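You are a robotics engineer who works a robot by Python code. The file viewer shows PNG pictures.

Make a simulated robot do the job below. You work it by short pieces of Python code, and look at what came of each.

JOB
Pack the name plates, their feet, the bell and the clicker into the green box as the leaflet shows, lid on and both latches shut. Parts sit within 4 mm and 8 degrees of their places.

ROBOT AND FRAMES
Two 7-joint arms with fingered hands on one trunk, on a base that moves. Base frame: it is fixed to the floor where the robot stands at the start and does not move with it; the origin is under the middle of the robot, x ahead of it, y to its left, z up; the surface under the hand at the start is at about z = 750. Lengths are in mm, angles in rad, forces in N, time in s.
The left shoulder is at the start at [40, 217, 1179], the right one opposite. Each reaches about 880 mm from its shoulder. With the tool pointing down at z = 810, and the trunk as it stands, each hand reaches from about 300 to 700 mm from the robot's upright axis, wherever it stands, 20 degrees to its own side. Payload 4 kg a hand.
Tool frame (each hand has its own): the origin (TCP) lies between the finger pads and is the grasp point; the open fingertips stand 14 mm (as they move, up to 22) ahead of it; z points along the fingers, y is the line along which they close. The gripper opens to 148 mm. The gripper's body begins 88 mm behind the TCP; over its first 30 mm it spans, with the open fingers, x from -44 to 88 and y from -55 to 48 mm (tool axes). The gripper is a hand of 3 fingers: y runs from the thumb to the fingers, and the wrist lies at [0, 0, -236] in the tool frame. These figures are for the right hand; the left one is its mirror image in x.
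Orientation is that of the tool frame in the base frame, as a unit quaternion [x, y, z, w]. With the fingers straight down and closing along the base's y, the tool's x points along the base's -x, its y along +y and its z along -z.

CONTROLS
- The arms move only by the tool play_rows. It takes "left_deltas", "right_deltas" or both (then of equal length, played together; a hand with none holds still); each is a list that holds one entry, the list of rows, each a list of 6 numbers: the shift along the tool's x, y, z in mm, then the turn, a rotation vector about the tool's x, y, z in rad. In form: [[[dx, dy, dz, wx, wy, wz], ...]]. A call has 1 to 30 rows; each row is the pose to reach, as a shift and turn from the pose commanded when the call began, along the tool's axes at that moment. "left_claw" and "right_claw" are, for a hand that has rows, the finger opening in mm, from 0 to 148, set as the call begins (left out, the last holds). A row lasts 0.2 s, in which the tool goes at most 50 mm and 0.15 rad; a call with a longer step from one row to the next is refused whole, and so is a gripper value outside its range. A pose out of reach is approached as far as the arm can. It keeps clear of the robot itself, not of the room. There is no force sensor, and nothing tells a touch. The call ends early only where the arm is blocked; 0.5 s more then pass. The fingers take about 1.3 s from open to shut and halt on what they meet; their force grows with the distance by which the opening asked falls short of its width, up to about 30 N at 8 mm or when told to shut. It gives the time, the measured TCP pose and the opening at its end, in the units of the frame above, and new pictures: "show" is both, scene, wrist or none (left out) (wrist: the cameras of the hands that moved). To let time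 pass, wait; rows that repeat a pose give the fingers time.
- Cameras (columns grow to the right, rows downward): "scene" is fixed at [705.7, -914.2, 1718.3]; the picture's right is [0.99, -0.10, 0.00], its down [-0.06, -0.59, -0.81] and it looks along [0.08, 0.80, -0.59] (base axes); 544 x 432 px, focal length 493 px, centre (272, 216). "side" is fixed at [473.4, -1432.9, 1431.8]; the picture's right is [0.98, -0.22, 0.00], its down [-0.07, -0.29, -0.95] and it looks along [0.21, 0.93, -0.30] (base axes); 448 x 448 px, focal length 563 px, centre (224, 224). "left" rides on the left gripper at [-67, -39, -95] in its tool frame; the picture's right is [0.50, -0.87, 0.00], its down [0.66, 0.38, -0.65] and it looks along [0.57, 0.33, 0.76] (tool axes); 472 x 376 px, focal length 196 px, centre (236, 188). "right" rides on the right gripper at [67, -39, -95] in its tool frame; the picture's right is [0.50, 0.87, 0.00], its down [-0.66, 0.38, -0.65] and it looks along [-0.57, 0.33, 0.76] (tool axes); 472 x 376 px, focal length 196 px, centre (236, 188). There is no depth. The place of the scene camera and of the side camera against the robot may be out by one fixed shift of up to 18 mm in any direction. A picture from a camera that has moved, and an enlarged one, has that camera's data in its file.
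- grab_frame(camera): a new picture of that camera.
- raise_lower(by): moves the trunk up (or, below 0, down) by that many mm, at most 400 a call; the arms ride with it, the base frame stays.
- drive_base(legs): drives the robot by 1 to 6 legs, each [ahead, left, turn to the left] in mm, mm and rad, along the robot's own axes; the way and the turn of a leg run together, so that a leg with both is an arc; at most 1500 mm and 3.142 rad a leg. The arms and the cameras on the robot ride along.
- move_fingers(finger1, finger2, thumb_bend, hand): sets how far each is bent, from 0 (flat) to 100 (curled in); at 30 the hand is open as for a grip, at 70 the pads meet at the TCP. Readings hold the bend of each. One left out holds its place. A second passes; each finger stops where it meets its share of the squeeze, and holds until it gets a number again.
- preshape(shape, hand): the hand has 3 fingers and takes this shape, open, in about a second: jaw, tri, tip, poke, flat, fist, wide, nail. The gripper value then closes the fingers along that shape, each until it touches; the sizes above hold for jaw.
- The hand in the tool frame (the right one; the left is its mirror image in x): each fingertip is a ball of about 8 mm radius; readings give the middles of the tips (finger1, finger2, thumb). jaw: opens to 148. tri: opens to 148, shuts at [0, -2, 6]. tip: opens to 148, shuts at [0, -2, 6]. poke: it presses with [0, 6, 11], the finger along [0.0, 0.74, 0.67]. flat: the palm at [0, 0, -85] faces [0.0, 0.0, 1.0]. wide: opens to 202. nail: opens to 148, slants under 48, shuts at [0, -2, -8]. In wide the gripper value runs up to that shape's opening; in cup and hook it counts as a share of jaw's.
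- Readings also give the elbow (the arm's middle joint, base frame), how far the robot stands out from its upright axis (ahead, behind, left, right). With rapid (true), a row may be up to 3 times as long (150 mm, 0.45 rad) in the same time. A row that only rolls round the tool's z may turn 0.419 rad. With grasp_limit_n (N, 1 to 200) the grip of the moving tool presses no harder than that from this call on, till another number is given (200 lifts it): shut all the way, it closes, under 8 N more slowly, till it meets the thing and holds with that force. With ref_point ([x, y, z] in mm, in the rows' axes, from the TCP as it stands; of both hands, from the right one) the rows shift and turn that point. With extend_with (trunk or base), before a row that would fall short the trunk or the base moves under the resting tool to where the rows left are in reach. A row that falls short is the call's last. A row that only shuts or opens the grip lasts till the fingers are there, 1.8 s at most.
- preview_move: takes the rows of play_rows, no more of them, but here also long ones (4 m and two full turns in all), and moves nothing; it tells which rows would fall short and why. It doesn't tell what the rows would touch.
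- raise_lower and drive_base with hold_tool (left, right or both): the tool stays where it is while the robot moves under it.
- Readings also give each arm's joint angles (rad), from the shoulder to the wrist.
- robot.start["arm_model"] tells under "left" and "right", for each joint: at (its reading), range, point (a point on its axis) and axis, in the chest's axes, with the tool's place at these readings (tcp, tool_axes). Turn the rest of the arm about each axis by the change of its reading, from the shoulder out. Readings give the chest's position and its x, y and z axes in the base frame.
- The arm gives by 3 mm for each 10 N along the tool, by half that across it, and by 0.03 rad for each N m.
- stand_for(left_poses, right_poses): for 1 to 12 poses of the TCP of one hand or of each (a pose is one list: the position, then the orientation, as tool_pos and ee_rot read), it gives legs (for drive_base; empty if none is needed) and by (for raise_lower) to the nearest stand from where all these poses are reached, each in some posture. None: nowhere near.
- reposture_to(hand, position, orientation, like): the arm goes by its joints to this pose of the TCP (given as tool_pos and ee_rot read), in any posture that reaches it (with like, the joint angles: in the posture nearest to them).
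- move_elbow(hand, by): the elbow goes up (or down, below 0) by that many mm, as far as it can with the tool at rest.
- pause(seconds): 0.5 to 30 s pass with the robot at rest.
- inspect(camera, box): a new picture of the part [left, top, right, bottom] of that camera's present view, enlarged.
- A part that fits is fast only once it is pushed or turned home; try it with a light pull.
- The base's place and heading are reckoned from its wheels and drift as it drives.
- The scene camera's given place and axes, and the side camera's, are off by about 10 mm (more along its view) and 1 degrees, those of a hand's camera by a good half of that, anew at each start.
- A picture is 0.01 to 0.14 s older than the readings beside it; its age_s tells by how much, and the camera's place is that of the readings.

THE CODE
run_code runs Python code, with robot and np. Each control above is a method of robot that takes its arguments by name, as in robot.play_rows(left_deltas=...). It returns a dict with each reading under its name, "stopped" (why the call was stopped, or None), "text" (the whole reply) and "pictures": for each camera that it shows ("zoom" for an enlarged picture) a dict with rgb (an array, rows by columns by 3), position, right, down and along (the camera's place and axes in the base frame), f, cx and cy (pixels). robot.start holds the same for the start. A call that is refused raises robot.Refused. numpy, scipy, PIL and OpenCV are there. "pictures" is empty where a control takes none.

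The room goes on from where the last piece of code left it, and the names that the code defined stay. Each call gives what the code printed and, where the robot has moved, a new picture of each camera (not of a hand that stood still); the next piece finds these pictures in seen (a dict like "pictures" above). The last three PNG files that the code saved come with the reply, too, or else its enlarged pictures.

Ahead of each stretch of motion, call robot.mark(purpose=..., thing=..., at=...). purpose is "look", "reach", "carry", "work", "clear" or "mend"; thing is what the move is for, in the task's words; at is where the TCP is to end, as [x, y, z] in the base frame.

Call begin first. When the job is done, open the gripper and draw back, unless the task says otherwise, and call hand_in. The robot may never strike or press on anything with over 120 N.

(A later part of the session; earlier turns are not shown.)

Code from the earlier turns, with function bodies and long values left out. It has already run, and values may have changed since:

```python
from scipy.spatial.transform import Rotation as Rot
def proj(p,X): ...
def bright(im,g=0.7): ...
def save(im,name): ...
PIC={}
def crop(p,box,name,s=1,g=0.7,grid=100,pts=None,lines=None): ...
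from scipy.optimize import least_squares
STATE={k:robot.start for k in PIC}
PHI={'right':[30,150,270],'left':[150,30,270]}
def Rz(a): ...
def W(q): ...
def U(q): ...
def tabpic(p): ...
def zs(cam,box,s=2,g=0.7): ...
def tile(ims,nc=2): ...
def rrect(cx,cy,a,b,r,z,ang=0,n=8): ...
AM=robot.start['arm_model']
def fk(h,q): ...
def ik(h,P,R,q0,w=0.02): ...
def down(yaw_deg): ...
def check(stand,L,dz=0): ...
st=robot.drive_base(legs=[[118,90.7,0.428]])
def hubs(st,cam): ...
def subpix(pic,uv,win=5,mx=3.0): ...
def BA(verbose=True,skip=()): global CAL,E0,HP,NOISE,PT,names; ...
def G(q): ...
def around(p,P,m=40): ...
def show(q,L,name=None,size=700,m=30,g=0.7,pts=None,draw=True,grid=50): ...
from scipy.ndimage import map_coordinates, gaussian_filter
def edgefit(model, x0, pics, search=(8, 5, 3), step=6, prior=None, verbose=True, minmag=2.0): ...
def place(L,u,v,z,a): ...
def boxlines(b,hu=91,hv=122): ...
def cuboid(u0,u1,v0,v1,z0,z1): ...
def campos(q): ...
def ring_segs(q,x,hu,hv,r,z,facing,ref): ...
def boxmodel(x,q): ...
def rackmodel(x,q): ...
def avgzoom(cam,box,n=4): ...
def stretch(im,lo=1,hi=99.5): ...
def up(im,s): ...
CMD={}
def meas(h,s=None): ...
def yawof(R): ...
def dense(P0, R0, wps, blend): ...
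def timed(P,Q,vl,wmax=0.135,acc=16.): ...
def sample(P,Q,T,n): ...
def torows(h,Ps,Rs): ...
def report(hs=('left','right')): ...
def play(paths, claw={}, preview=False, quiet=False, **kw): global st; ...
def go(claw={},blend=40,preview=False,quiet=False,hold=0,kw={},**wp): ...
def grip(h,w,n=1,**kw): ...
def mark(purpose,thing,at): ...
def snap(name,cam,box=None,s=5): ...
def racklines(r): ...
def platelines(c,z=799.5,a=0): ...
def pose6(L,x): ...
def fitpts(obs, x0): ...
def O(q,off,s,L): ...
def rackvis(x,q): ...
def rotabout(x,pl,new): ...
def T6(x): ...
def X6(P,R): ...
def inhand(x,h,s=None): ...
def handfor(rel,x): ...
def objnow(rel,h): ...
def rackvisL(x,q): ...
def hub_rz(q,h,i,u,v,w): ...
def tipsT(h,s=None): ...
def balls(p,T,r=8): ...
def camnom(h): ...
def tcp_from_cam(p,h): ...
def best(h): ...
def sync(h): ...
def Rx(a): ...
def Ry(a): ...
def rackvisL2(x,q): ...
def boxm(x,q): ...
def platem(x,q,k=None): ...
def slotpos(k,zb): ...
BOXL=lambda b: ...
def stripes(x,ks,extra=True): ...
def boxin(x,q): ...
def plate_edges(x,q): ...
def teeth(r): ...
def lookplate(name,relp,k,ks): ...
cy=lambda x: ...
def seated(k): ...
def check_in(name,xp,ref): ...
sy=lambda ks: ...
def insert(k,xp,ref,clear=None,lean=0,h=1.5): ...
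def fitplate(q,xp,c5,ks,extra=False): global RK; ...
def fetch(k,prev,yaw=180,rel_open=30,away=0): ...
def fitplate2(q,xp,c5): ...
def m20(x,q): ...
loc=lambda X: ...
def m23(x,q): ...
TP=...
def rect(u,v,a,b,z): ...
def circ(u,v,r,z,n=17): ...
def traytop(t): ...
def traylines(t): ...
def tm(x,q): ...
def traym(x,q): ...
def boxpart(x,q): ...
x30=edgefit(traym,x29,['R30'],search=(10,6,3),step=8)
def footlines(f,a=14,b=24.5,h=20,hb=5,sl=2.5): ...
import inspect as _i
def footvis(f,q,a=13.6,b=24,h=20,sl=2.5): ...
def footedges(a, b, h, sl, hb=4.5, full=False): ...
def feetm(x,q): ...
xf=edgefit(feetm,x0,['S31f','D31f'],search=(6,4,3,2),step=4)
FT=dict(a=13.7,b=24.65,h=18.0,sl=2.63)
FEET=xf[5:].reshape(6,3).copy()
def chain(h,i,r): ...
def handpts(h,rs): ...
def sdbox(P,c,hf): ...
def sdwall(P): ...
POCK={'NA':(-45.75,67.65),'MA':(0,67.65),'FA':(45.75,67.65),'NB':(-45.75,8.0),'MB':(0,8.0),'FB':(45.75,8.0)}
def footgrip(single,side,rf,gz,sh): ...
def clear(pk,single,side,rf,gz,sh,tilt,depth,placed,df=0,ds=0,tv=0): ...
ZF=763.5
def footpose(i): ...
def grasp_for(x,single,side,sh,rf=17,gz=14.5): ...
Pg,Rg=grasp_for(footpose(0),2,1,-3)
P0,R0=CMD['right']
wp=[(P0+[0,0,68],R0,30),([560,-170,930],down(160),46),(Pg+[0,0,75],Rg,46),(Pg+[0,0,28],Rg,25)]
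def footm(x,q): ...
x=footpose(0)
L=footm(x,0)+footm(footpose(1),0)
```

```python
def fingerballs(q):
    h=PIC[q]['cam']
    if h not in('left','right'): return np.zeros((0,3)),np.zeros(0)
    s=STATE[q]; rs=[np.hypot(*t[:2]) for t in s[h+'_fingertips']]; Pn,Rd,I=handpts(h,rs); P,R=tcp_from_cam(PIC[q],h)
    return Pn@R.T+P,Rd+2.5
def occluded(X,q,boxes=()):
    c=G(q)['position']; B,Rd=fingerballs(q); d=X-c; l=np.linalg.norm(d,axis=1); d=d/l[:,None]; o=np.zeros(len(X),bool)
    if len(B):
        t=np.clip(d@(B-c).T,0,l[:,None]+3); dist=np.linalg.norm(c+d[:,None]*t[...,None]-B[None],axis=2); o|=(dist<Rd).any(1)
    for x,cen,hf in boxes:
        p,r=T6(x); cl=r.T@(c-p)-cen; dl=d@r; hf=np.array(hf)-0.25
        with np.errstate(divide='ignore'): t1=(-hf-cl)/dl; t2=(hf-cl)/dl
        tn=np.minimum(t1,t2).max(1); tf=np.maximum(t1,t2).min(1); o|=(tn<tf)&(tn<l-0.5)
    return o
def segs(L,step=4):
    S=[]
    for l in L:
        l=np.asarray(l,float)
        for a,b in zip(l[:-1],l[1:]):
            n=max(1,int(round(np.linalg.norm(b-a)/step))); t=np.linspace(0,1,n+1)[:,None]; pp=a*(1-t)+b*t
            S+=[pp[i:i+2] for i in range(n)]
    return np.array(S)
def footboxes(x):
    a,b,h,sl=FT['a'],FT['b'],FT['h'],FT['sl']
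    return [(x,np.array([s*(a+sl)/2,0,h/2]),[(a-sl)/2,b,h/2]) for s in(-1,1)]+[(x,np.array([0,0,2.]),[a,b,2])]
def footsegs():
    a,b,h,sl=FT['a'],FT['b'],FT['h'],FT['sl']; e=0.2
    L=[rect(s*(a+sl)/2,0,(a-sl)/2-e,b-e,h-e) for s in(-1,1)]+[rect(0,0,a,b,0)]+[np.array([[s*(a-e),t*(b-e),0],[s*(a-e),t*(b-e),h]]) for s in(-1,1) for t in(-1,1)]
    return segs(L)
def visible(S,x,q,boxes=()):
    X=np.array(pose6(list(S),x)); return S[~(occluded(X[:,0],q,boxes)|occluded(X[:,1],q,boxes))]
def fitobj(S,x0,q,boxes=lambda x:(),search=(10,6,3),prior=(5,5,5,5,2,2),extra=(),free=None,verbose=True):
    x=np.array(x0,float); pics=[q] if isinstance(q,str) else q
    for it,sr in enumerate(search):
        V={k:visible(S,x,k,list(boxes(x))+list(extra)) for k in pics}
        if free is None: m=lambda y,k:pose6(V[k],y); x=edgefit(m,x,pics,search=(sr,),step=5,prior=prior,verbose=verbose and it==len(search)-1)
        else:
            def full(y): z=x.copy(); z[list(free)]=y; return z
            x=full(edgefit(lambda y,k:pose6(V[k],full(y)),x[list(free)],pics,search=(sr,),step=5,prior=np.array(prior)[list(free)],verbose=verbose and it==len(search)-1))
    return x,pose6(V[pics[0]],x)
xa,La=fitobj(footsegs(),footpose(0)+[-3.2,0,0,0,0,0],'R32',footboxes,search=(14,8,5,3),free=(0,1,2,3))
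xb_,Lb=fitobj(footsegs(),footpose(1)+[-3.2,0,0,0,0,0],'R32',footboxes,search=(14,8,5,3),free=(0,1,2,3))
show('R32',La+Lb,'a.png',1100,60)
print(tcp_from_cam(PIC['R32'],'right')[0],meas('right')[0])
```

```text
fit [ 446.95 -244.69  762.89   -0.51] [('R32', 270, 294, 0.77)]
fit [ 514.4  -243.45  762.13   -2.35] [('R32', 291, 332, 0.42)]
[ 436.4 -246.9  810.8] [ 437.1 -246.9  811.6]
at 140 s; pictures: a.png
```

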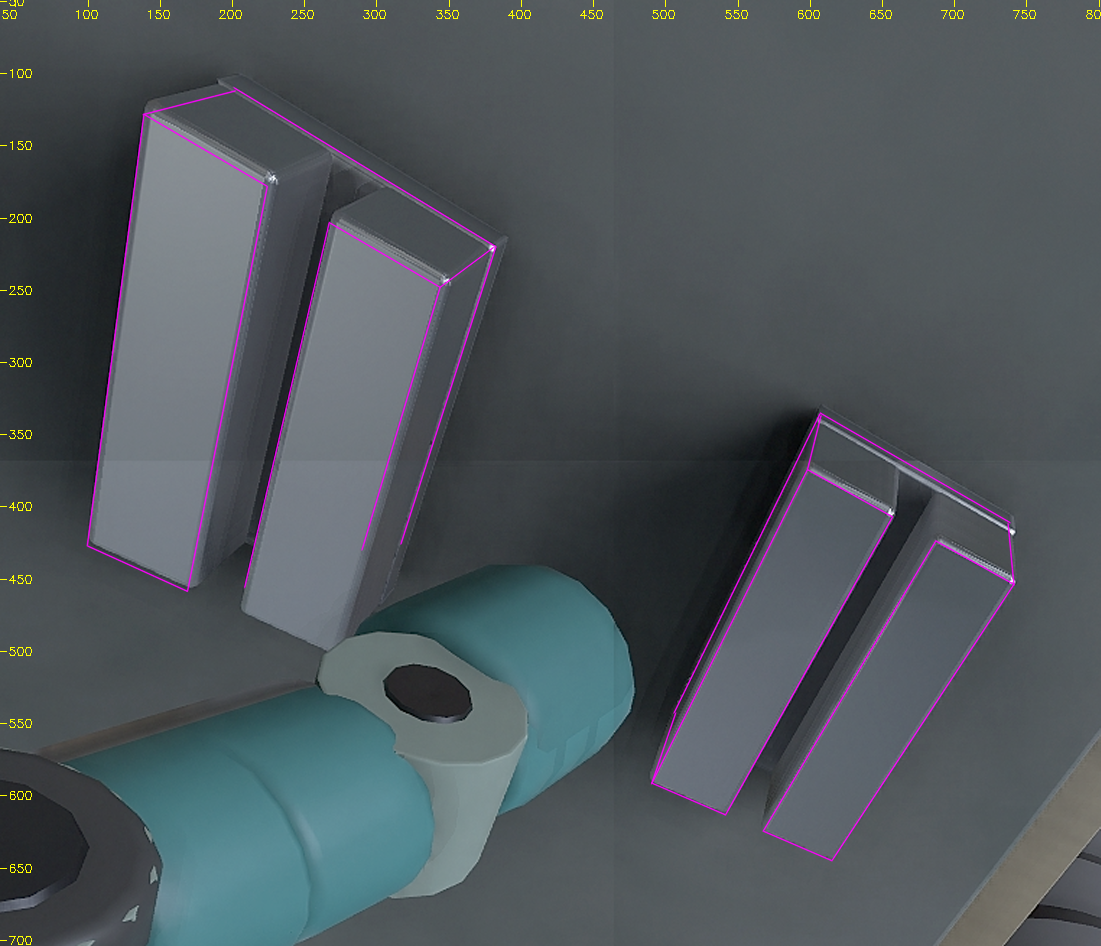

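```python
snap('R32z','right',[70,30,260,190],6)
def footmodel(d):
    a,b,h,sl,a0,b0,hb=d
    return [rect(s*(a+sl)/2,0,(a-sl)/2,b,h) for s in(-1,1)]+[rect(0,0,a0,b0,0),rect(0,0,a0,b0,hb)]+[np.array([[s*a,t*b,hb],[s*a,t*b,h]]) for s in(-1,1) for t in(-1,1)]
a=show('R32z',La,None,800,25,0.55,draw=False); b=show('R32z',Lb,None,800,25,0.55,draw=False); save(tile([a,b]),'a.png')
print(around(G('R32z'),La,25),around(G('R32z'),Lb,25))
```

```text
[np.float64(650.2199811780753), np.float64(417.54284096693175), np.float64(1076.5743276029104), np.float64(932.3684955879431)] [np.float64(64.19238438402556), np.float64(79.48208611365214), np.float64(538.548613259002), np.float64(652.6276915425826)]
at 140 s; pictures: a.png
```

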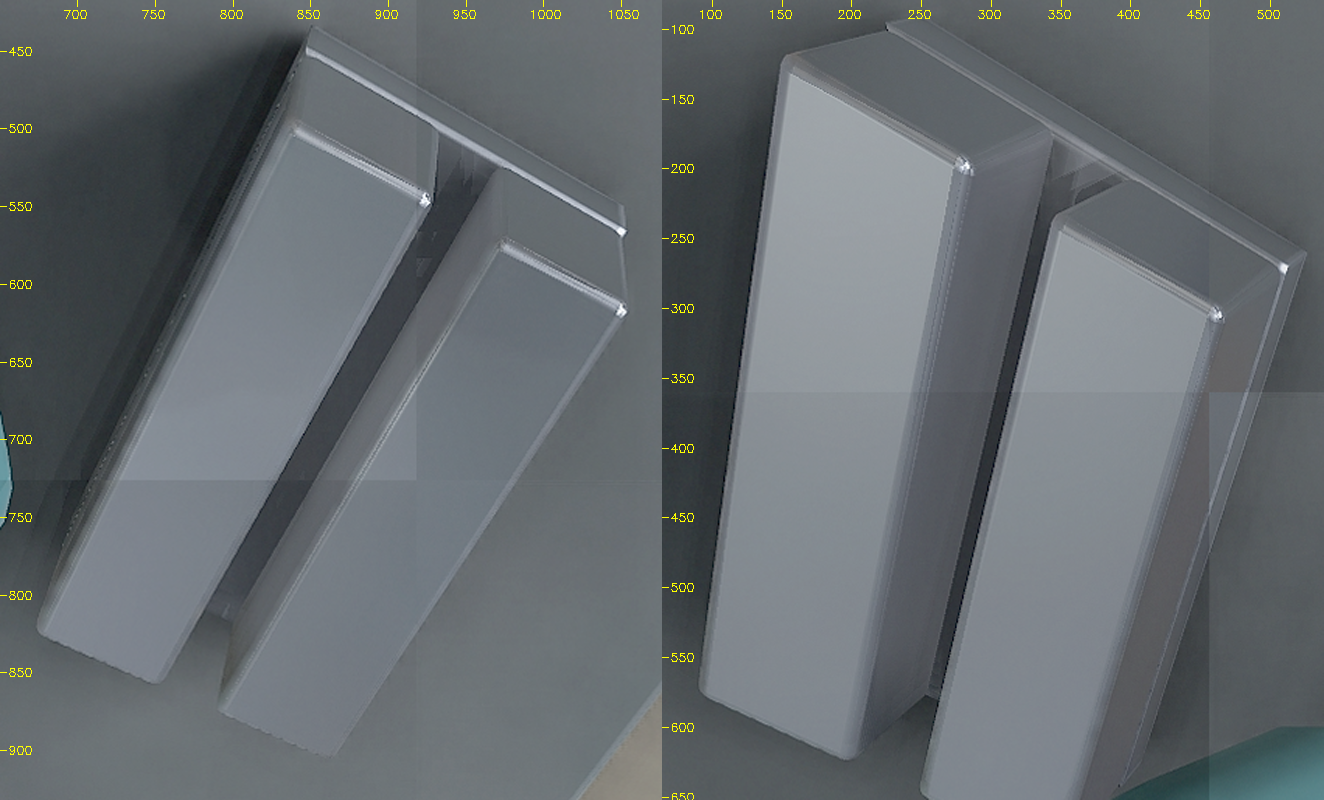

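```python
o0=[((1,-1,0),(314,25)),((-1,-1,0),(625,207)),((1,-1,'b'),(305,51)),((-1,-1,'b'),(628,235)),((1,-1,1),(294,121)),(('+',-1,1),(432,200)),(('-',-1,1),(501,237)),((-1,-1,1),(628,309)),((1,1,1),(35,630)),(('+',1,1),(158,685)),(('-',1,1),(217,709)),((-1,1,1),(333,760))]
o1=[((1,-1,0),(903,15)),((-1,-1,0),(1307,253)),((1,-1,'b'),(885,26)),((-1,-1,'b'),(1286,270)),((1,-1,1),(783,57)),(('+',-1,1),(966,163)),(('-',-1,1),(1054,218)),((-1,-1,1),(1219,314)),((1,1,1),(697,692)),(('+',1,1),(853,762)),(('-',1,1),(920,792))]
pz=G('R32z')
def f(x):
    a,b,h,sl,hb,z=x[:6]; r=[]
    for oo,xx,org,off,s in[(o0,x[6:9],(650,417),0,800/514.8),(o1,x[9:12],(64,79),662,800/573.1)]:
        for (i,j,k),uv in oo:
            p=[{'+':sl,'-':-sl,1:a,-1:-a}[i],j*b,{0:0,1:h,'b':hb}[k]]
            r+=list(proj(pz,place([[p]],xx[0],xx[1],z,xx[2])[0])[0]-(np.array([uv[0]-off+.5,uv[1]+.5])/s+org))
    r.append((np.hypot(*(x[6:8]-x[9:11]))-66.3)*20)
    return np.array(r)
s=least_squares(f,[14,25,18,2.6,4,762,447,-244,0,514,-243,-2],loss='soft_l1'); print(np.round(s.x,2),s.fun.round(0))
```

```text
[  13.8   24.4   19.     2.7    5.4  762.5  447.2 -245.7   -0.8  513.5 -245.3   -2.2] [-0.  1. -2. -0.  2. -0. -2. -0. -3. -1.  1. -0. -0.  0.  3.  2. -0. -0.  1. -1.  0.  0.  0. -0. 13.  3. -1.  0. -0.  1. -1. -1. -3. -3.  1.  0.  0. -2.  4.
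 -0. -0.  0. -2. -0.  1.  1.  0.]
at 140 s; pictures: none, as the robot has not moved
```

```python
FT.update(a=13.8,b=24.6,h=18.6,sl=2.7)
xa=np.array([447.2,-245.3,762.5,-0.7,0,0])
def usecam(q,h='right'):
    P,R=tcp_from_cam(PIC[q],h); CMD[h]=(P,R)
def fingers(f1,f2,th,h='right'):
    global st
    st=robot.move_fingers(finger1=f1,finger2=f2,thumb_bend=th,hand=h)
    print('bend',st[h+'_bend'],'r',np.round([np.hypot(*t[:2]) for t in st[h+'_fingertips']],1),'z',[t[2] for t in st[h+'_fingertips']],'open',st[h+'_opening'],'t',st['t'])
usecam('R32')
Pg,Rg=grasp_for(xa,2,1,-3)
go(right=[(Pg+[0,0,14],Rg,14),(Pg,Rg,10)],blend=6,kw=dict(grasp_limit_n=14))
fingers(66.5,66.5,58)
snap('R33','right',[120,60,360,280],5)
x33,L=fitobj(footsegs(),xa,'R33',footboxes,search=(14,8,5,3))
show('R33',L+balls(G('R33'),tipsT('right')),'a.png',1000,60)
```

```text
3 rows
right at [ 434.3 -247.9  784.4] yaw 179.4 z-axis [ 0.003  0.002 -1.   ] off [0.4 0.2 1.4] [ 0.1 -0.2  0.1] open 64.4 bend [53.0, 53.0, 53.0] 
   tips [[35.0, 19.8, 6.1], [-33.8, 20.0, 5.8], [-0.1, -39.7, 6.1]] q [1.239, 1.286, -1.88, 2.34, -2.513, 1.422, 0.836] elbow [ 322.3 -479.8 1136.2]
t 141.2 stopped None chest z 1184.7
bend [63.0, 64.0, 57.0] r [19.9 19.2 31.5] z [7.0, 7.3, 5.5] open 31.1 t 142.6
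fit [ 447.35 -240.26  756.92   -2.67   -1.42    3.85] [('R33', 147, 316, 0.18)]
at 143 s; pictures: scene, right, side, a.png
```

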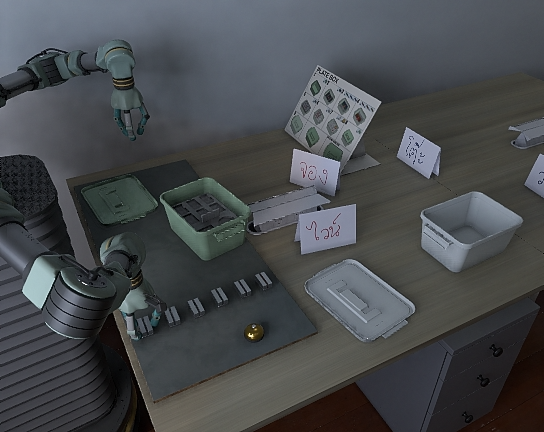

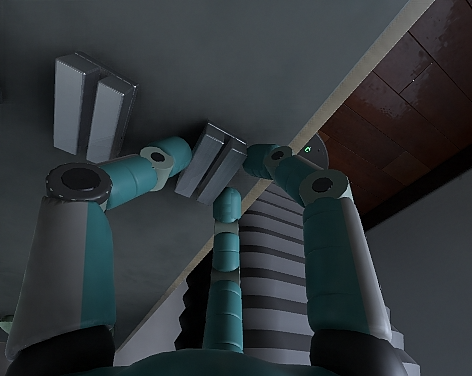

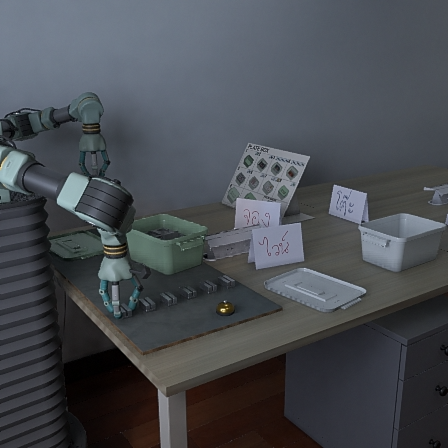

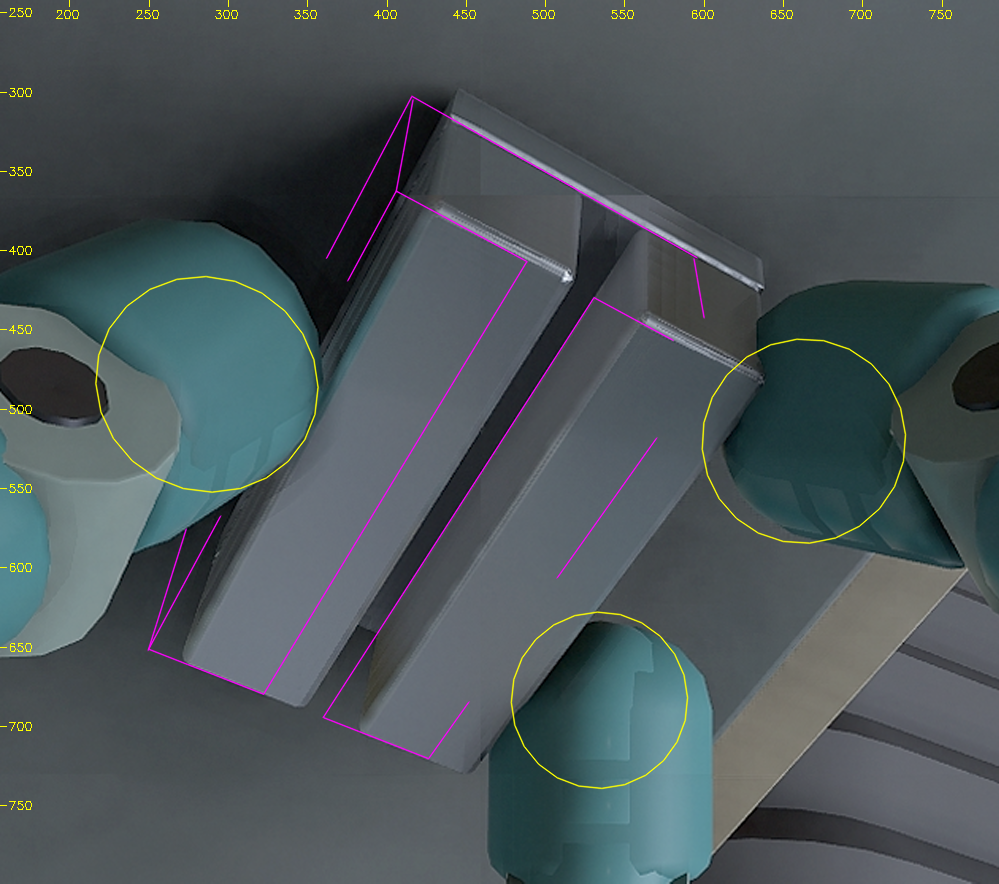

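```python
GM={}
def gradimg(q,sig=1.5):
    k=(q,sig,id(PIC[q]['rgb']))
    if k not in GM:
        im=gaussian_filter(bright(PIC[q]['rgb']).astype(np.float32),(sig,sig,0)); GM[k]=(np.gradient(im,axis=1),np.gradient(im,axis=0))
    return GM[k]
def coarse(S,x0,q,boxes=lambda x:(),rng=(5,5,2,4),extra=(),st_=(0.5,0.7,1,2)):
    x0=np.array(x0,float); V=visible(S,x0,q,list(boxes(x0))+list(extra)); p=G(q); gx,gy=gradimg(q,2.0); H,W_=gx.shape[:2]; bestv=(-1,None)
    ax=[np.arange(-r,r+1e-6,s) for r,s in zip(rng,st_)]
    D=np.stack(np.meshgrid(*ax[:3],indexing='ij'),-1).reshape(-1,3)
    for da in ax[3]:
        x=x0+[0,0,0,da,0,0]; X=np.array(pose6(list(V),x)); a=proj(p,X[:,0]); b=proj(p,X[:,1]); d=b-a; d/=np.linalg.norm(d,axis=1)[:,None]+1e-9
        M=X.mean(1); uv=proj(p,(M[None]+D[:,None]).reshape(-1,3)).reshape(len(D),-1,2); i=np.clip(uv[...,1].astype(int),0,H-1); j=np.clip(uv[...,0].astype(int),0,W_-1)
        g=np.linalg.norm(-d[None,:,1,None]*gx[i,j]+d[None,:,0,None]*gy[i,j],axis=2); sc=np.sqrt(np.minimum(g,8)).mean(1); k=sc.argmax()
        if sc[k]>bestv[0]: bestv=(sc[k],x+np.r_[D[k],0,0,0])
    return bestv[1]
xc=coarse(footsegs(),xa,'R33',footboxes); print(xc)
x33,L=fitobj(footsegs(),xc,'R33',footboxes,search=(6,4,3))
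show('R33',L+balls(G('R33'),tipsT('right')),'a.png',900,60)
P,R=tcp_from_cam(PIC['R33'],'right'); print(P,meas('right')[0],R.T@(x33[:3]-P))
```

```text
[ 444.7 -246.1  763.5   -0.7    0.     0. ]
fit [ 444.67 -246.34  763.52   -1.47    0.68   -0.51] [('R33', 307, 310, 0.47)]
[ 434.3 -248.3  783.4] [ 434.2 -247.7  784.2] [ -2.  -10.3  19.9]
at 143 s; pictures: a.png
```

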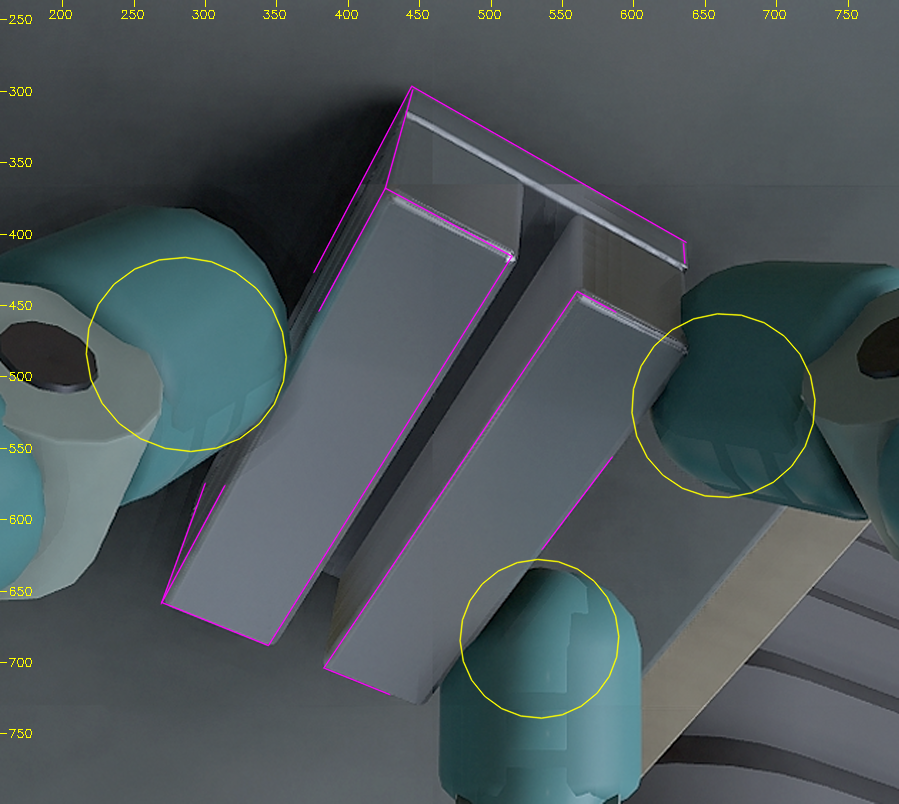

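```python
def relcam(x,q,h='right'):
    P,R=tcp_from_cam(PIC[q],h); p,r=T6(x); return R.T@(p-P),R.T@r
def objcam(rel,q,h='right'):
    P,R=tcp_from_cam(PIC[q],h); return X6(P+R@rel[0],R@rel[1])
def pocket(xt,loc,dz,tilt=0,du=0,dv=0,roll=0):
    a=(xt[3]+180+180)%360-180; p=np.r_[xt[:2],0]+Rz(np.radians(a))@[loc[0]+du,loc[1]+dv,0]
    return np.array([p[0],p[1],xt[2]+dz,a,tilt,roll])
def clear2(rel,x,xt,placed,rr=None,h='right'):
    P,R=handfor(rel,x); rr=rr if rr is not None else [np.hypot(*t[:2]) for t in st[h+'_fingertips']]
    Pn,Rd,I=handpts(h,rr); a=(xt[3]+360)%360-180; X=(Pn@R.T+P-xt[:3])@Rz(np.radians(a))
    o={'wall':(sdwall(X)-Rd).min(),'tray':(X[:,2]-Rd).min(),'handle':(sdbox(X,[0,-32,13],[29.4,2.5,13])-Rd).min()}
    for k in placed: o[k]=(sdbox(X,[*POCK[k],2.3],[13.8,24.6,9.3])-Rd).min()
    return {k:round(float(v),1) for k,v in o.items() if v<8}
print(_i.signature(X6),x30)
relF=relcam(x33,'R33'); XT=x30.copy()
for t,r in[(6,0),(7,0),(7,3)]: print(t,r,clear2(relF,pocket(XT,POCK['NA'],-2.5,t,roll=r),XT,[]))
def carry_wp(rel,x,h='right',zc=930):
    P1,R1=handfor(rel,x); P0,R0=CMD[h]; d=P1-P0; d[2]=0; d/=np.linalg.norm(d)
    return [(P0+[0,0,45],R0,25),(np.r_[(P0+d*40)[:2],zc-5],R0,46),(np.r_[P1[:2],zc+8],R1,46),(P1+[0,0,22],R1,24),(P1,R1,10)]
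xh=pocket(XT,POCK['NA'],9,6.5); print(xh)
wp=carry_wp(relF,xh); go(right=wp,preview=True,blend=[22,50,28,8])
```

```text
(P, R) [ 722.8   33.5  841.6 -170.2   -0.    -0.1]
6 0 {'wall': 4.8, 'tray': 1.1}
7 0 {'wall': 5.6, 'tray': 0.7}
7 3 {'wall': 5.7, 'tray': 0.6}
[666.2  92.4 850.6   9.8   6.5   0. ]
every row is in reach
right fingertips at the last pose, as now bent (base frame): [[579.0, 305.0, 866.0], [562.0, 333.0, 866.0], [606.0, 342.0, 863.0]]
at 143 s; pictures: scene, side
```

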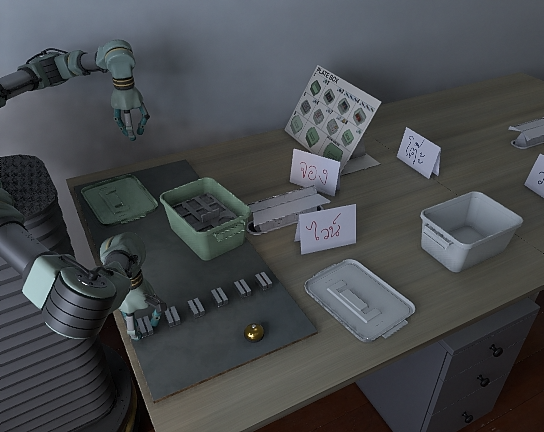

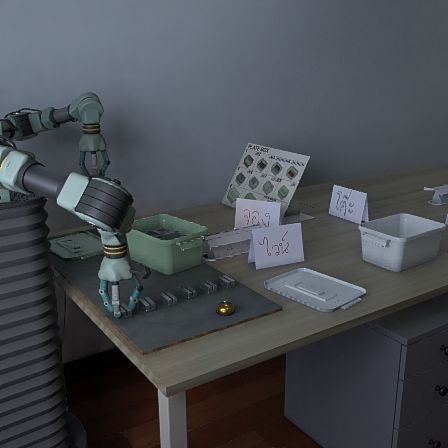

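```python
def carry_wp(rel,x,h='right',zc=930):
    P1,R1=handfor(rel,x); P0,R0=CMD[h]; d=P1-P0; d[2]=0; d/=np.linalg.norm(d); ax=R1[:,2]/R1[2,2]
    return [(P0+[0,0,45],R0,25),(np.r_[(P0+d*40)[:2],zc-5],R0,46),(P1+ax*(zc+8-P1[2]),R1,46),(P1+ax*22,R1,24),(P1,R1,10)]
TS=segs(traytop(TP)+[rect(0,0,TP['ou'],TP['ov'],0)],5)
def trayobst(xt,placed):
    B=[(xt,np.array([0,TP['hv0'],13]),[29.4,2.8,13])]
    for k in placed: B.append((xt,np.array([-POCK[k][0],-POCK[k][1],2.3]),[15.5,26.3,9.8]))
    return B
def hoverfit(q,rel,placed,S=None,boxes=footboxes,box=[40,20,432,300],h='right'):
    global XT
    snap(q,h,box,4); S=footsegs() if S is None else S
    x=objcam(rel,q,h); x=coarse(S,x,q,boxes,rng=(1.5,1.5,0.7,2)); x,L=fitobj(S,x,q,boxes,search=(5,4,3))
    ex=list(boxes(x))+trayobst(XT,placed)
    xt=coarse(TS,XT,q,rng=(4,4,3,2),extra=ex,st_=(0.7,0.7,1,1)); xt,Lt=fitobj(TS,xt,q,search=(6,4,3),extra=ex,free=(0,1,2,3))
    r2=relcam(x,q,h); print('in hand',r2[0],'was',rel[0],'turn',np.degrees(Rot.from_matrix(r2[1]@rel[1].T).as_rotvec()))
    crop(G(q),[0,0,1568,1120],'a.png',0.8,0.7,100,None,L+[(l,(0,255,255)) for l in Lt])
    return x,xt,r2
wp=carry_wp(relF,xh); mark('carry','foot',handfor(relF,pocket(XT,POCK['NA'],-2.5,6.5))[0])
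go(right=wp,blend=[22,50,28,8])
x34,xt34,rel34=hoverfit('R34',relF,[])
print('foot',x34,'want',pocket(xt34,POCK['NA'],9,6.5))
```

```text
18 rows
right at [659.4  87.9 872.3] yaw -169.7 z-axis [-0.102 -0.008 -0.995] off [ 0.9 -0.7  0.9] [-0.1  0.  -0.2] open 26.6 bend [68.0, 67.0, 57.0] 
   tips [[10.5, 7.4, 5.4], [-13.8, 7.4, 6.5], [-0.5, -31.5, 5.5]] q [1.536, 0.164, -1.74, 1.29, -1.995, 1.724, 0.466] elbow [ 543.5 -153.1 1160.4]
t 147.5 stopped None chest z 1177.2
fit [669.01  92.41 851.91   9.41   6.41   1.94] [('R34', 201, 247, 0.64)]
fit [ 722.83   32.64  842.66 -170.11] [('R34', 842, 6744, 0.52)]
in hand [ -1.8 -11.9  19.9] was [ -2.  -10.3  19.9] turn [ 0.1 -2.   0.3]
foot [669.   92.4 851.9   9.4   6.4   1.9] want [666.1  91.4 851.7   9.9   6.5   0. ]
at 147 s; pictures: scene, right, side, a.png
```

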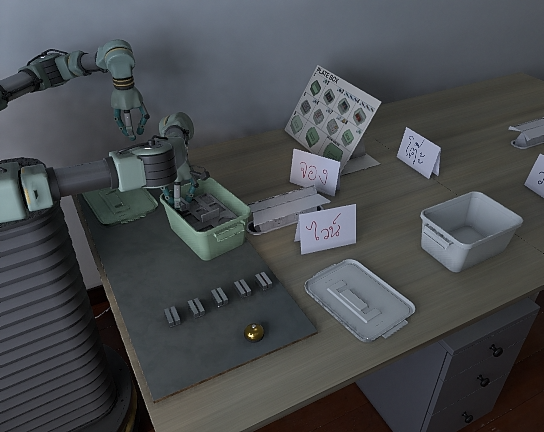

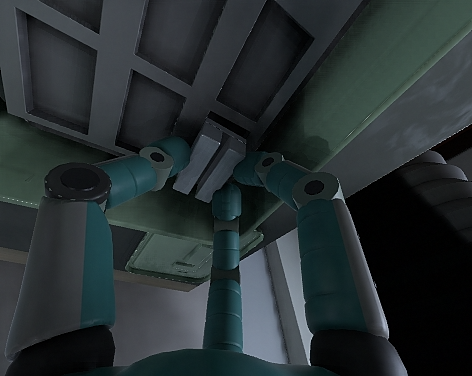

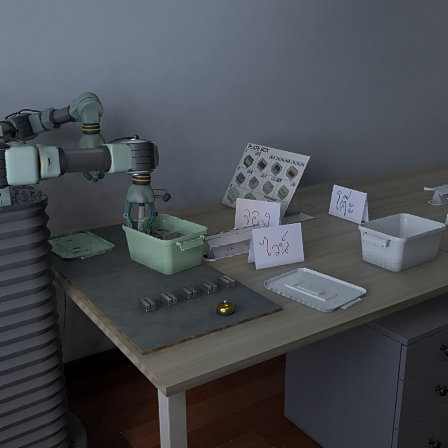

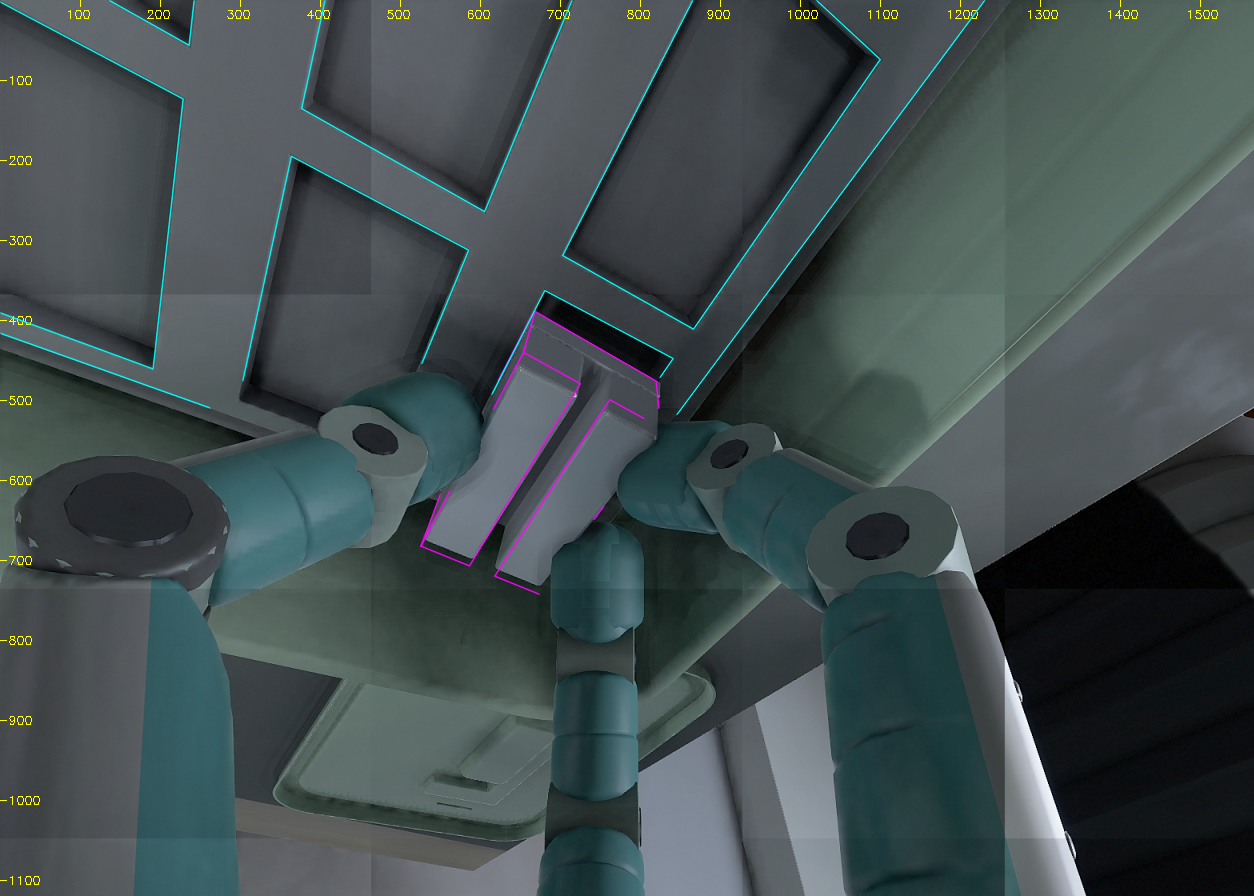

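```python
snap('R34z','right',[150,85,290,225],6)
p=G('R34z'); a=crop(p,[0,0,840,840],None,1,0.5,50)
p3=G('R33'); b=crop(p3,[150,125,850,825],None,1.2,0.6,50)
save(tile([a,b]),'a.png')
snap('S34','scene',[160,165,230,235],6); snap('D34','side',[110,180,180,250],6)
save(tile([crop(G('S34'),[0,0,420,420],None,1.7,0.6),crop(G('D34'),[0,0,420,420],None,1.7,0.6)]),'b.png')
```

```text
at 147 s; pictures: a.png, b.png
```

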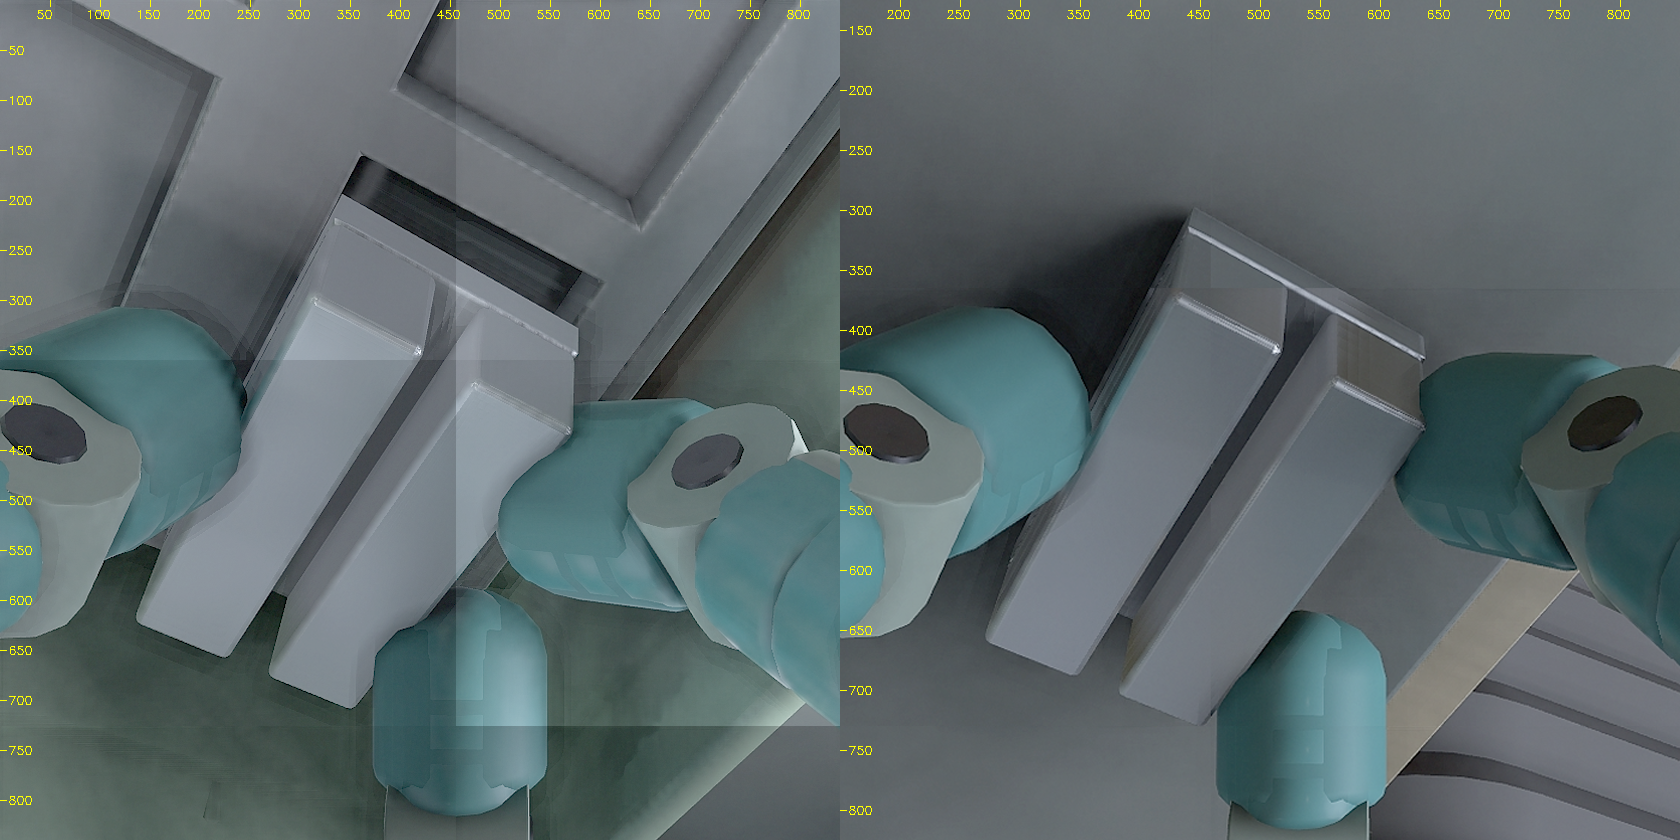

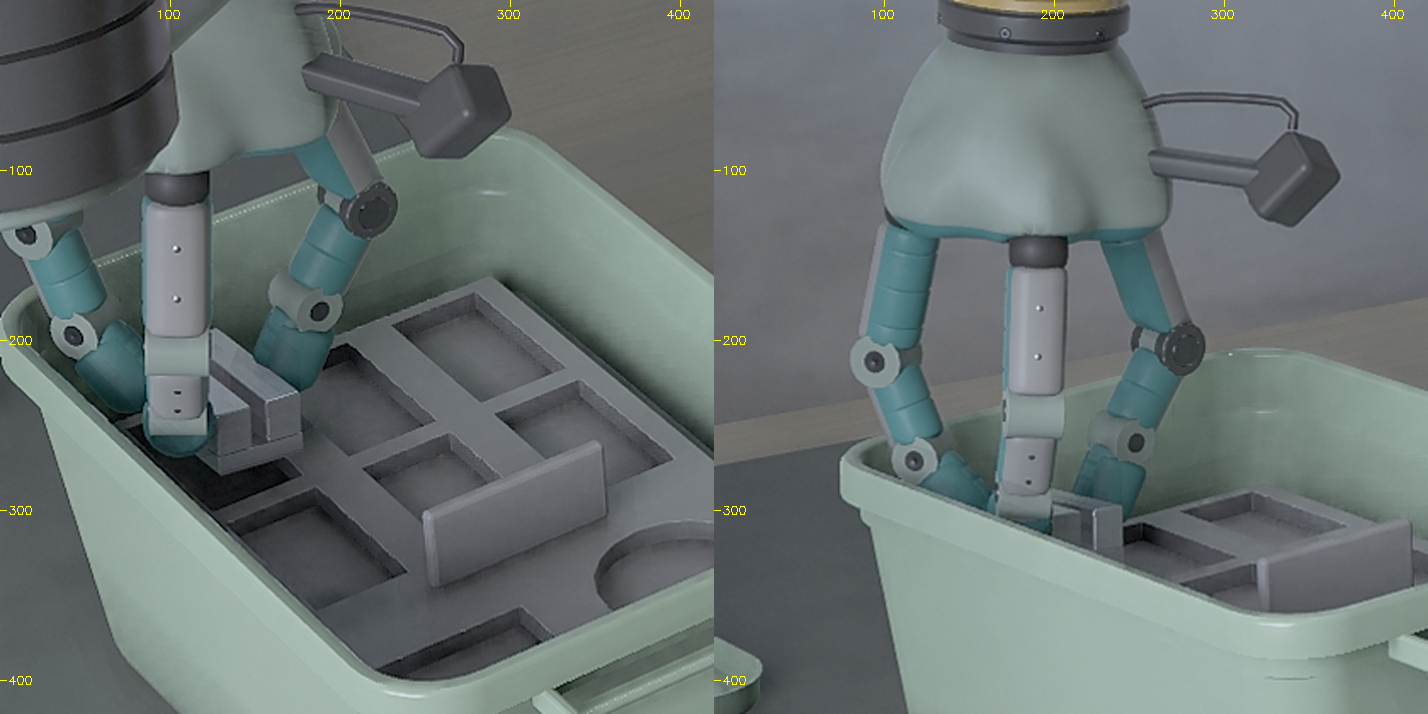

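```python
a,b,h,sl=FT['a'],FT['b'],FT['h'],FT['sl']
CN=[[a,-b,h],[sl,-b,h],[-sl,-b,h],[-a,-b,h],[a,b,h],[sl,b,h],[-sl,b,h],[-a,b,h],[a,-b,0],[-a,-b,0]]
uv=[(311,296),(422,351),(472,381),(574,433),(134,621),(229,660),(267,677),(355,712),(343,195),(577,326)]
xp_=fitpts([('R34z',c,*u) for c,u in zip(CN,uv)],x34)
xq,L=fitobj(footsegs(),xp_,'R34z',footboxes,search=(3,3))
print(relcam(xp_,'R34z')[0],relcam(xq,'R34z')[0])
uv3=[(335,295),(442,350),(493,379),(586,428),(144,638),(237,677),(277,693),(366,727),(354,207),(585,338)]
xp3=fitpts([('R33',c,u[0]/1.2+150,u[1]/1.2+125) for c,u in zip(CN,uv3)],x33); print(relcam(xp3,'R33')[0])
crop(G('R34z'),[0,0,840,840],'a.png',1.2,0.5,50,None,L+[(l,(0,255,255)) for l in pose6(traytop(TP),xt34)])
```

```text
pose [668.8  91.7 850.9   9.9   6.4  -4.6] res [-1. -3. -0.  1.  2. -1.  1.  0.  1.  1. -3. -1.  2. -0. -1. -1. -1.  1.  0.  3.]
fit [669.16  91.34 851.55   9.74   6.69  -4.57] [('R34z', 353, 370, 0.51)]
[ -1.2 -11.6  21. ] [ -0.8 -11.8  20.2]
pose [ 444.4 -245.8  762.4   -1.6    0.2   -0.7] res [-2. -2.  0.  1. -0. -1.  4.  2.  0.  1. -0. -1.  2.  0. -1. -0.  1.  1. -1. -1.]
[ -2.6 -10.   21. ]
at 147 s; pictures: a.png
```

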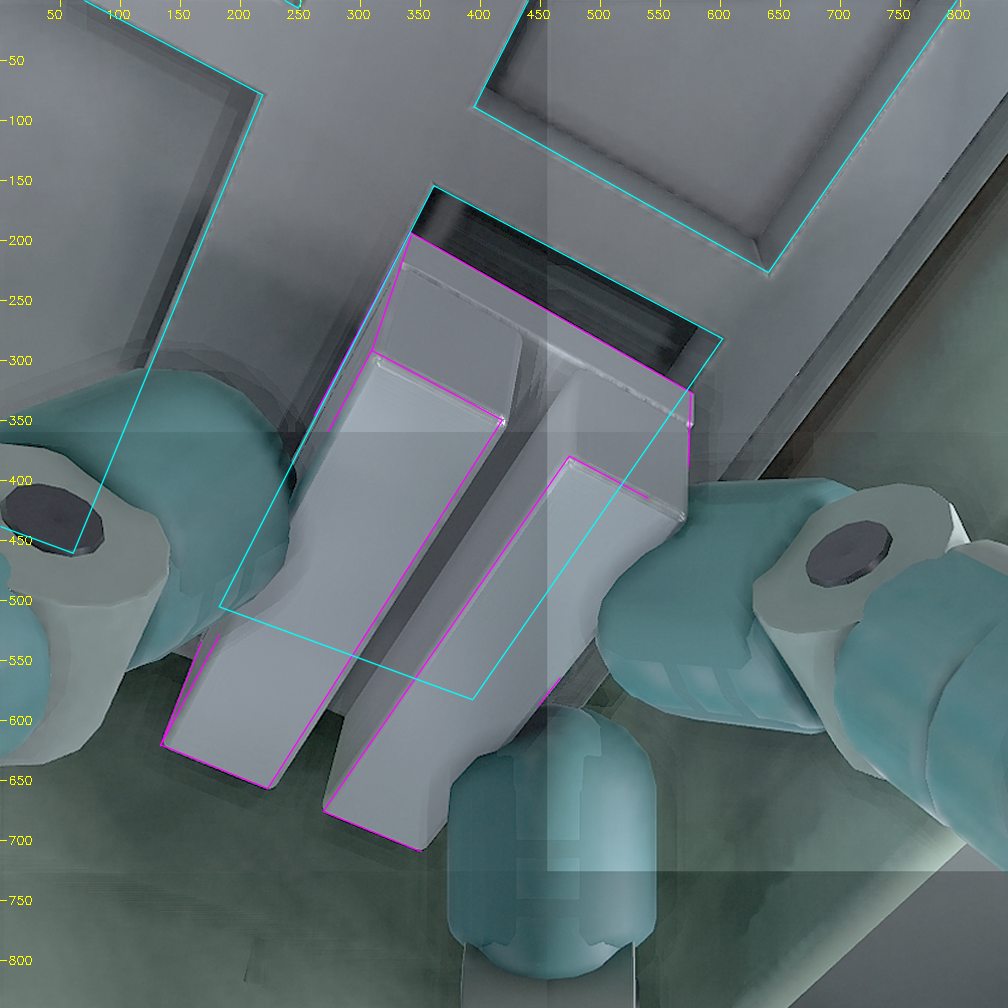

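```python
xm=0.5*(xp_+xq); rel34=relcam(xm,'R34z'); XT=xt34.copy(); usecam('R34z')
def lower(rel,loc,tilt,depth,du=0,dv=0,h='right',roll=0):
    A=handfor(rel,pocket(XT,loc,4.5,tilt,du,dv,roll)); B=handfor(rel,pocket(XT,loc,-depth,tilt,du,dv,roll))
    go(**{h:[(*A,3),(*B,3.5)]},blend=0)
print(clear2(rel34,pocket(XT,POCK['NA'],-2.5,6.5),XT,[]))
lower(rel34,POCK['NA'],6.5,2.5,-0.2)
def infit(q,rel,placed,S=None,boxes=footboxes,h='right',box=[110,50,330,260]):
    snap(q,h,box,6); S=footsegs() if S is None else S
    x=objcam(rel,q,h); S2=S[pose6([S.mean(1)],x)[0][:,2]>XT[2]+0.5]
    x,L=fitobj(S2,x,q,boxes,search=(5,4,3))
    ex=list(boxes(x))+trayobst(XT,placed)
    xt=coarse(TS,XT,q,rng=(3,3,2,1),extra=ex,st_=(0.5,0.5,1,1)); xt,Lt=fitobj(TS,xt,q,search=(6,4,3),extra=ex,free=(0,1,2,3))
    crop(G(q),[0,0,1320,1260],'a.png',0.85,0.55,100,None,L+[(l,(0,255,255)) for l in Lt])
    return x,xt
x35,xt35=infit('R35',rel34,[]); print('foot',x35,'want',pocket(xt35,POCK['NA'],-2.5,6.5), relcam(x35,'R35')[0],rel34[0])
```

```text
{'wall': 6.5, 'tray': 1.7}
11 rows
right at [656.1  88.4 861.1] yaw -169.5 z-axis [-0.116  0.075 -0.99 ] off [-0.9  1.5 -0.5] [0.2 0.2 0.1] open 26.6 bend [68.0, 67.0, 57.0] 
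   tips [[10.5, 7.4, 5.4], [-13.8, 7.4, 6.5], [-0.5, -31.5, 5.5]] q [1.489, 0.218, -1.696, 1.33, -1.983, 1.662, 0.478] elbow [ 543.6 -173.1 1142.6]
t 150.0 stopped None chest z 1177.2
fit [664.81  91.46 840.26   9.9    6.38   0.  ] [('R35', 271, 284, 0.46)]
fit [ 722.15   32.29  841.77 -170.29] [('R35', 721, 10193, 0.56)]
foot [664.8  91.5 840.3   9.9   6.4   0. ] want [665.6  91.2 839.3   9.7   6.5   0. ] [ -0.7 -12.   20.3] [ -1.  -11.7  20.6]
at 150 s; pictures: scene, right, side, a.png
```

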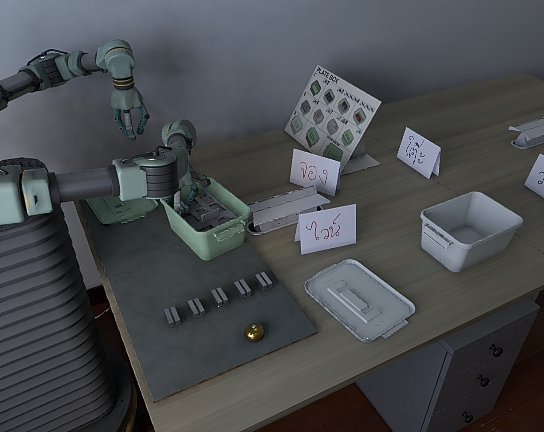

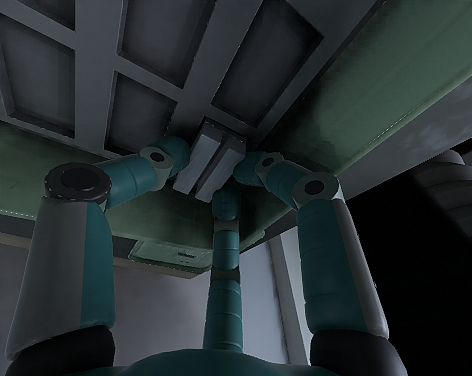

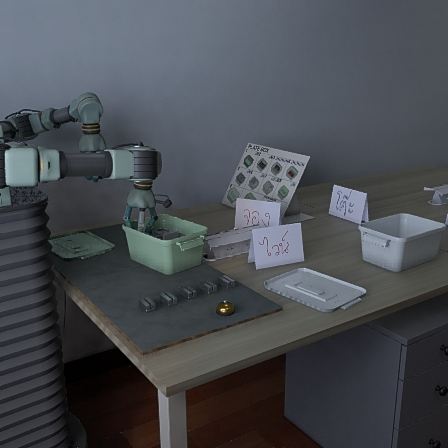

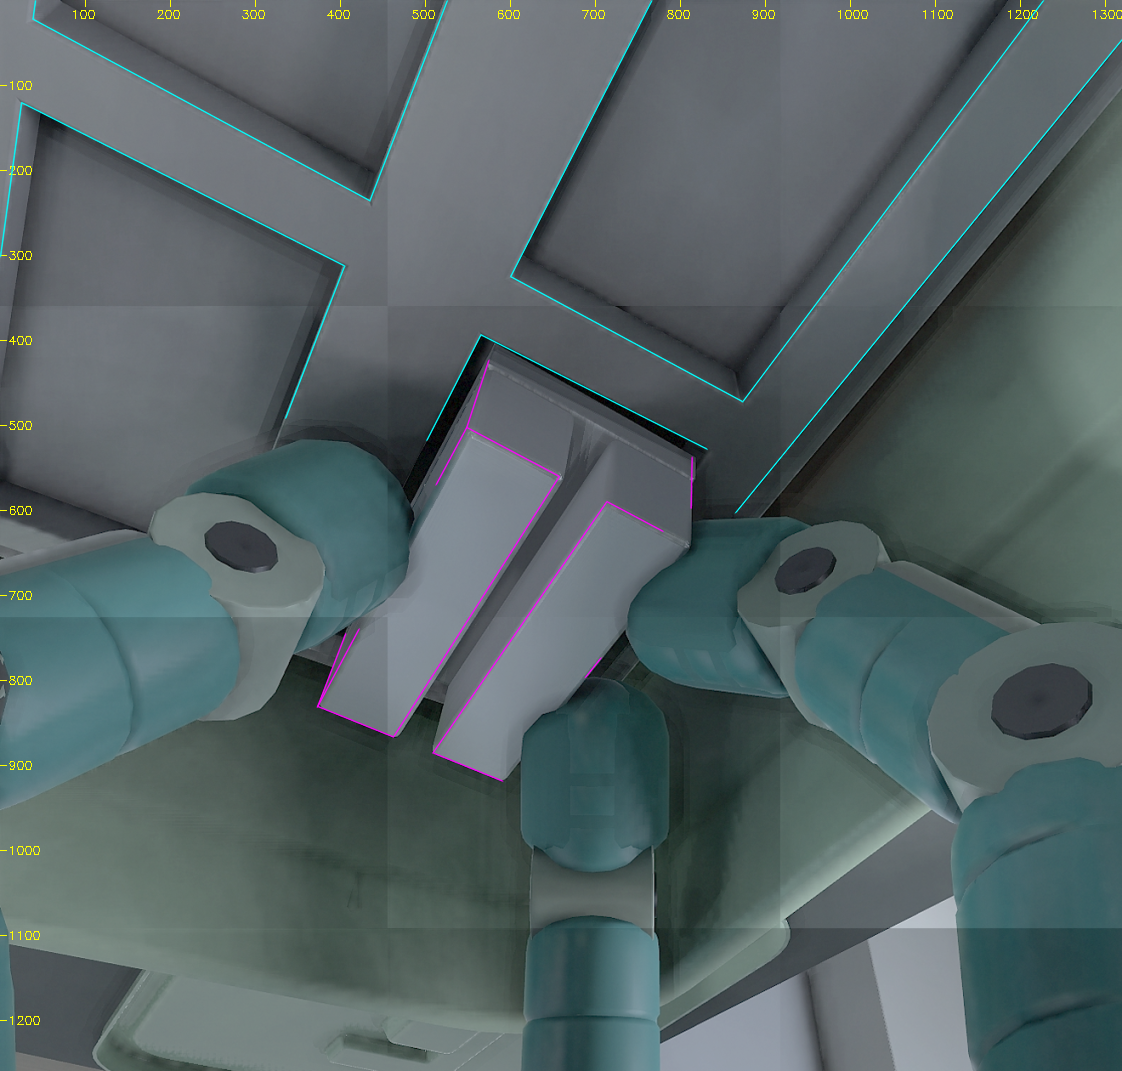

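```python
mark('clear','foot',CMD['right'][0])
fingers(63,63,52)
def seatfit(q,pk,placed,h='right',box=[110,50,330,260]):
    snap(q,h,box,6); S=footsegs(); S=S[S[:,:,2].min(1)>8]
    x=pocket(XT,POCK[pk],-7); ex=list(footboxes(x))+trayobst(XT,placed)
    xt=coarse(TS,XT,q,rng=(3,3,2,1),extra=ex,st_=(0.5,0.5,1,1)); xt,Lt=fitobj(TS,xt,q,search=(6,4,3),extra=ex,free=(0,1,2,3))
    x=pocket(xt,POCK[pk],-7); x=coarse(S,x,q,footboxes,rng=(2,2,3,2)); x,L=fitobj(S,x,q,footboxes,search=(5,4,3))
    crop(G(q),[0,0,1320,1260],'a.png',0.75,0.55,100,None,L+[(l,(0,255,255)) for l in Lt])
    print('foot minus place',x-pocket(xt,POCK[pk],-7)); return x,xt
x36,xt36=seatfit('R36','NA',[])
```

```text
bend [63.0, 62.0, 52.0] r [21.  21.8 40.9] z [5.5, 6.0, 6.4] open 40.0 t 151.4
fit [ 722.25   32.26  841.82 -170.32] [('R36', 787, 10216, 0.5)]
fit [667.36  91.34 838.63   9.62  -0.37  -0.99] [('R36', 296, 316, 0.87)]
foot minus place [ 1.6  0.1  3.8 -0.1 -0.4 -1. ]
at 151 s; pictures: scene, right, side, a.png
```

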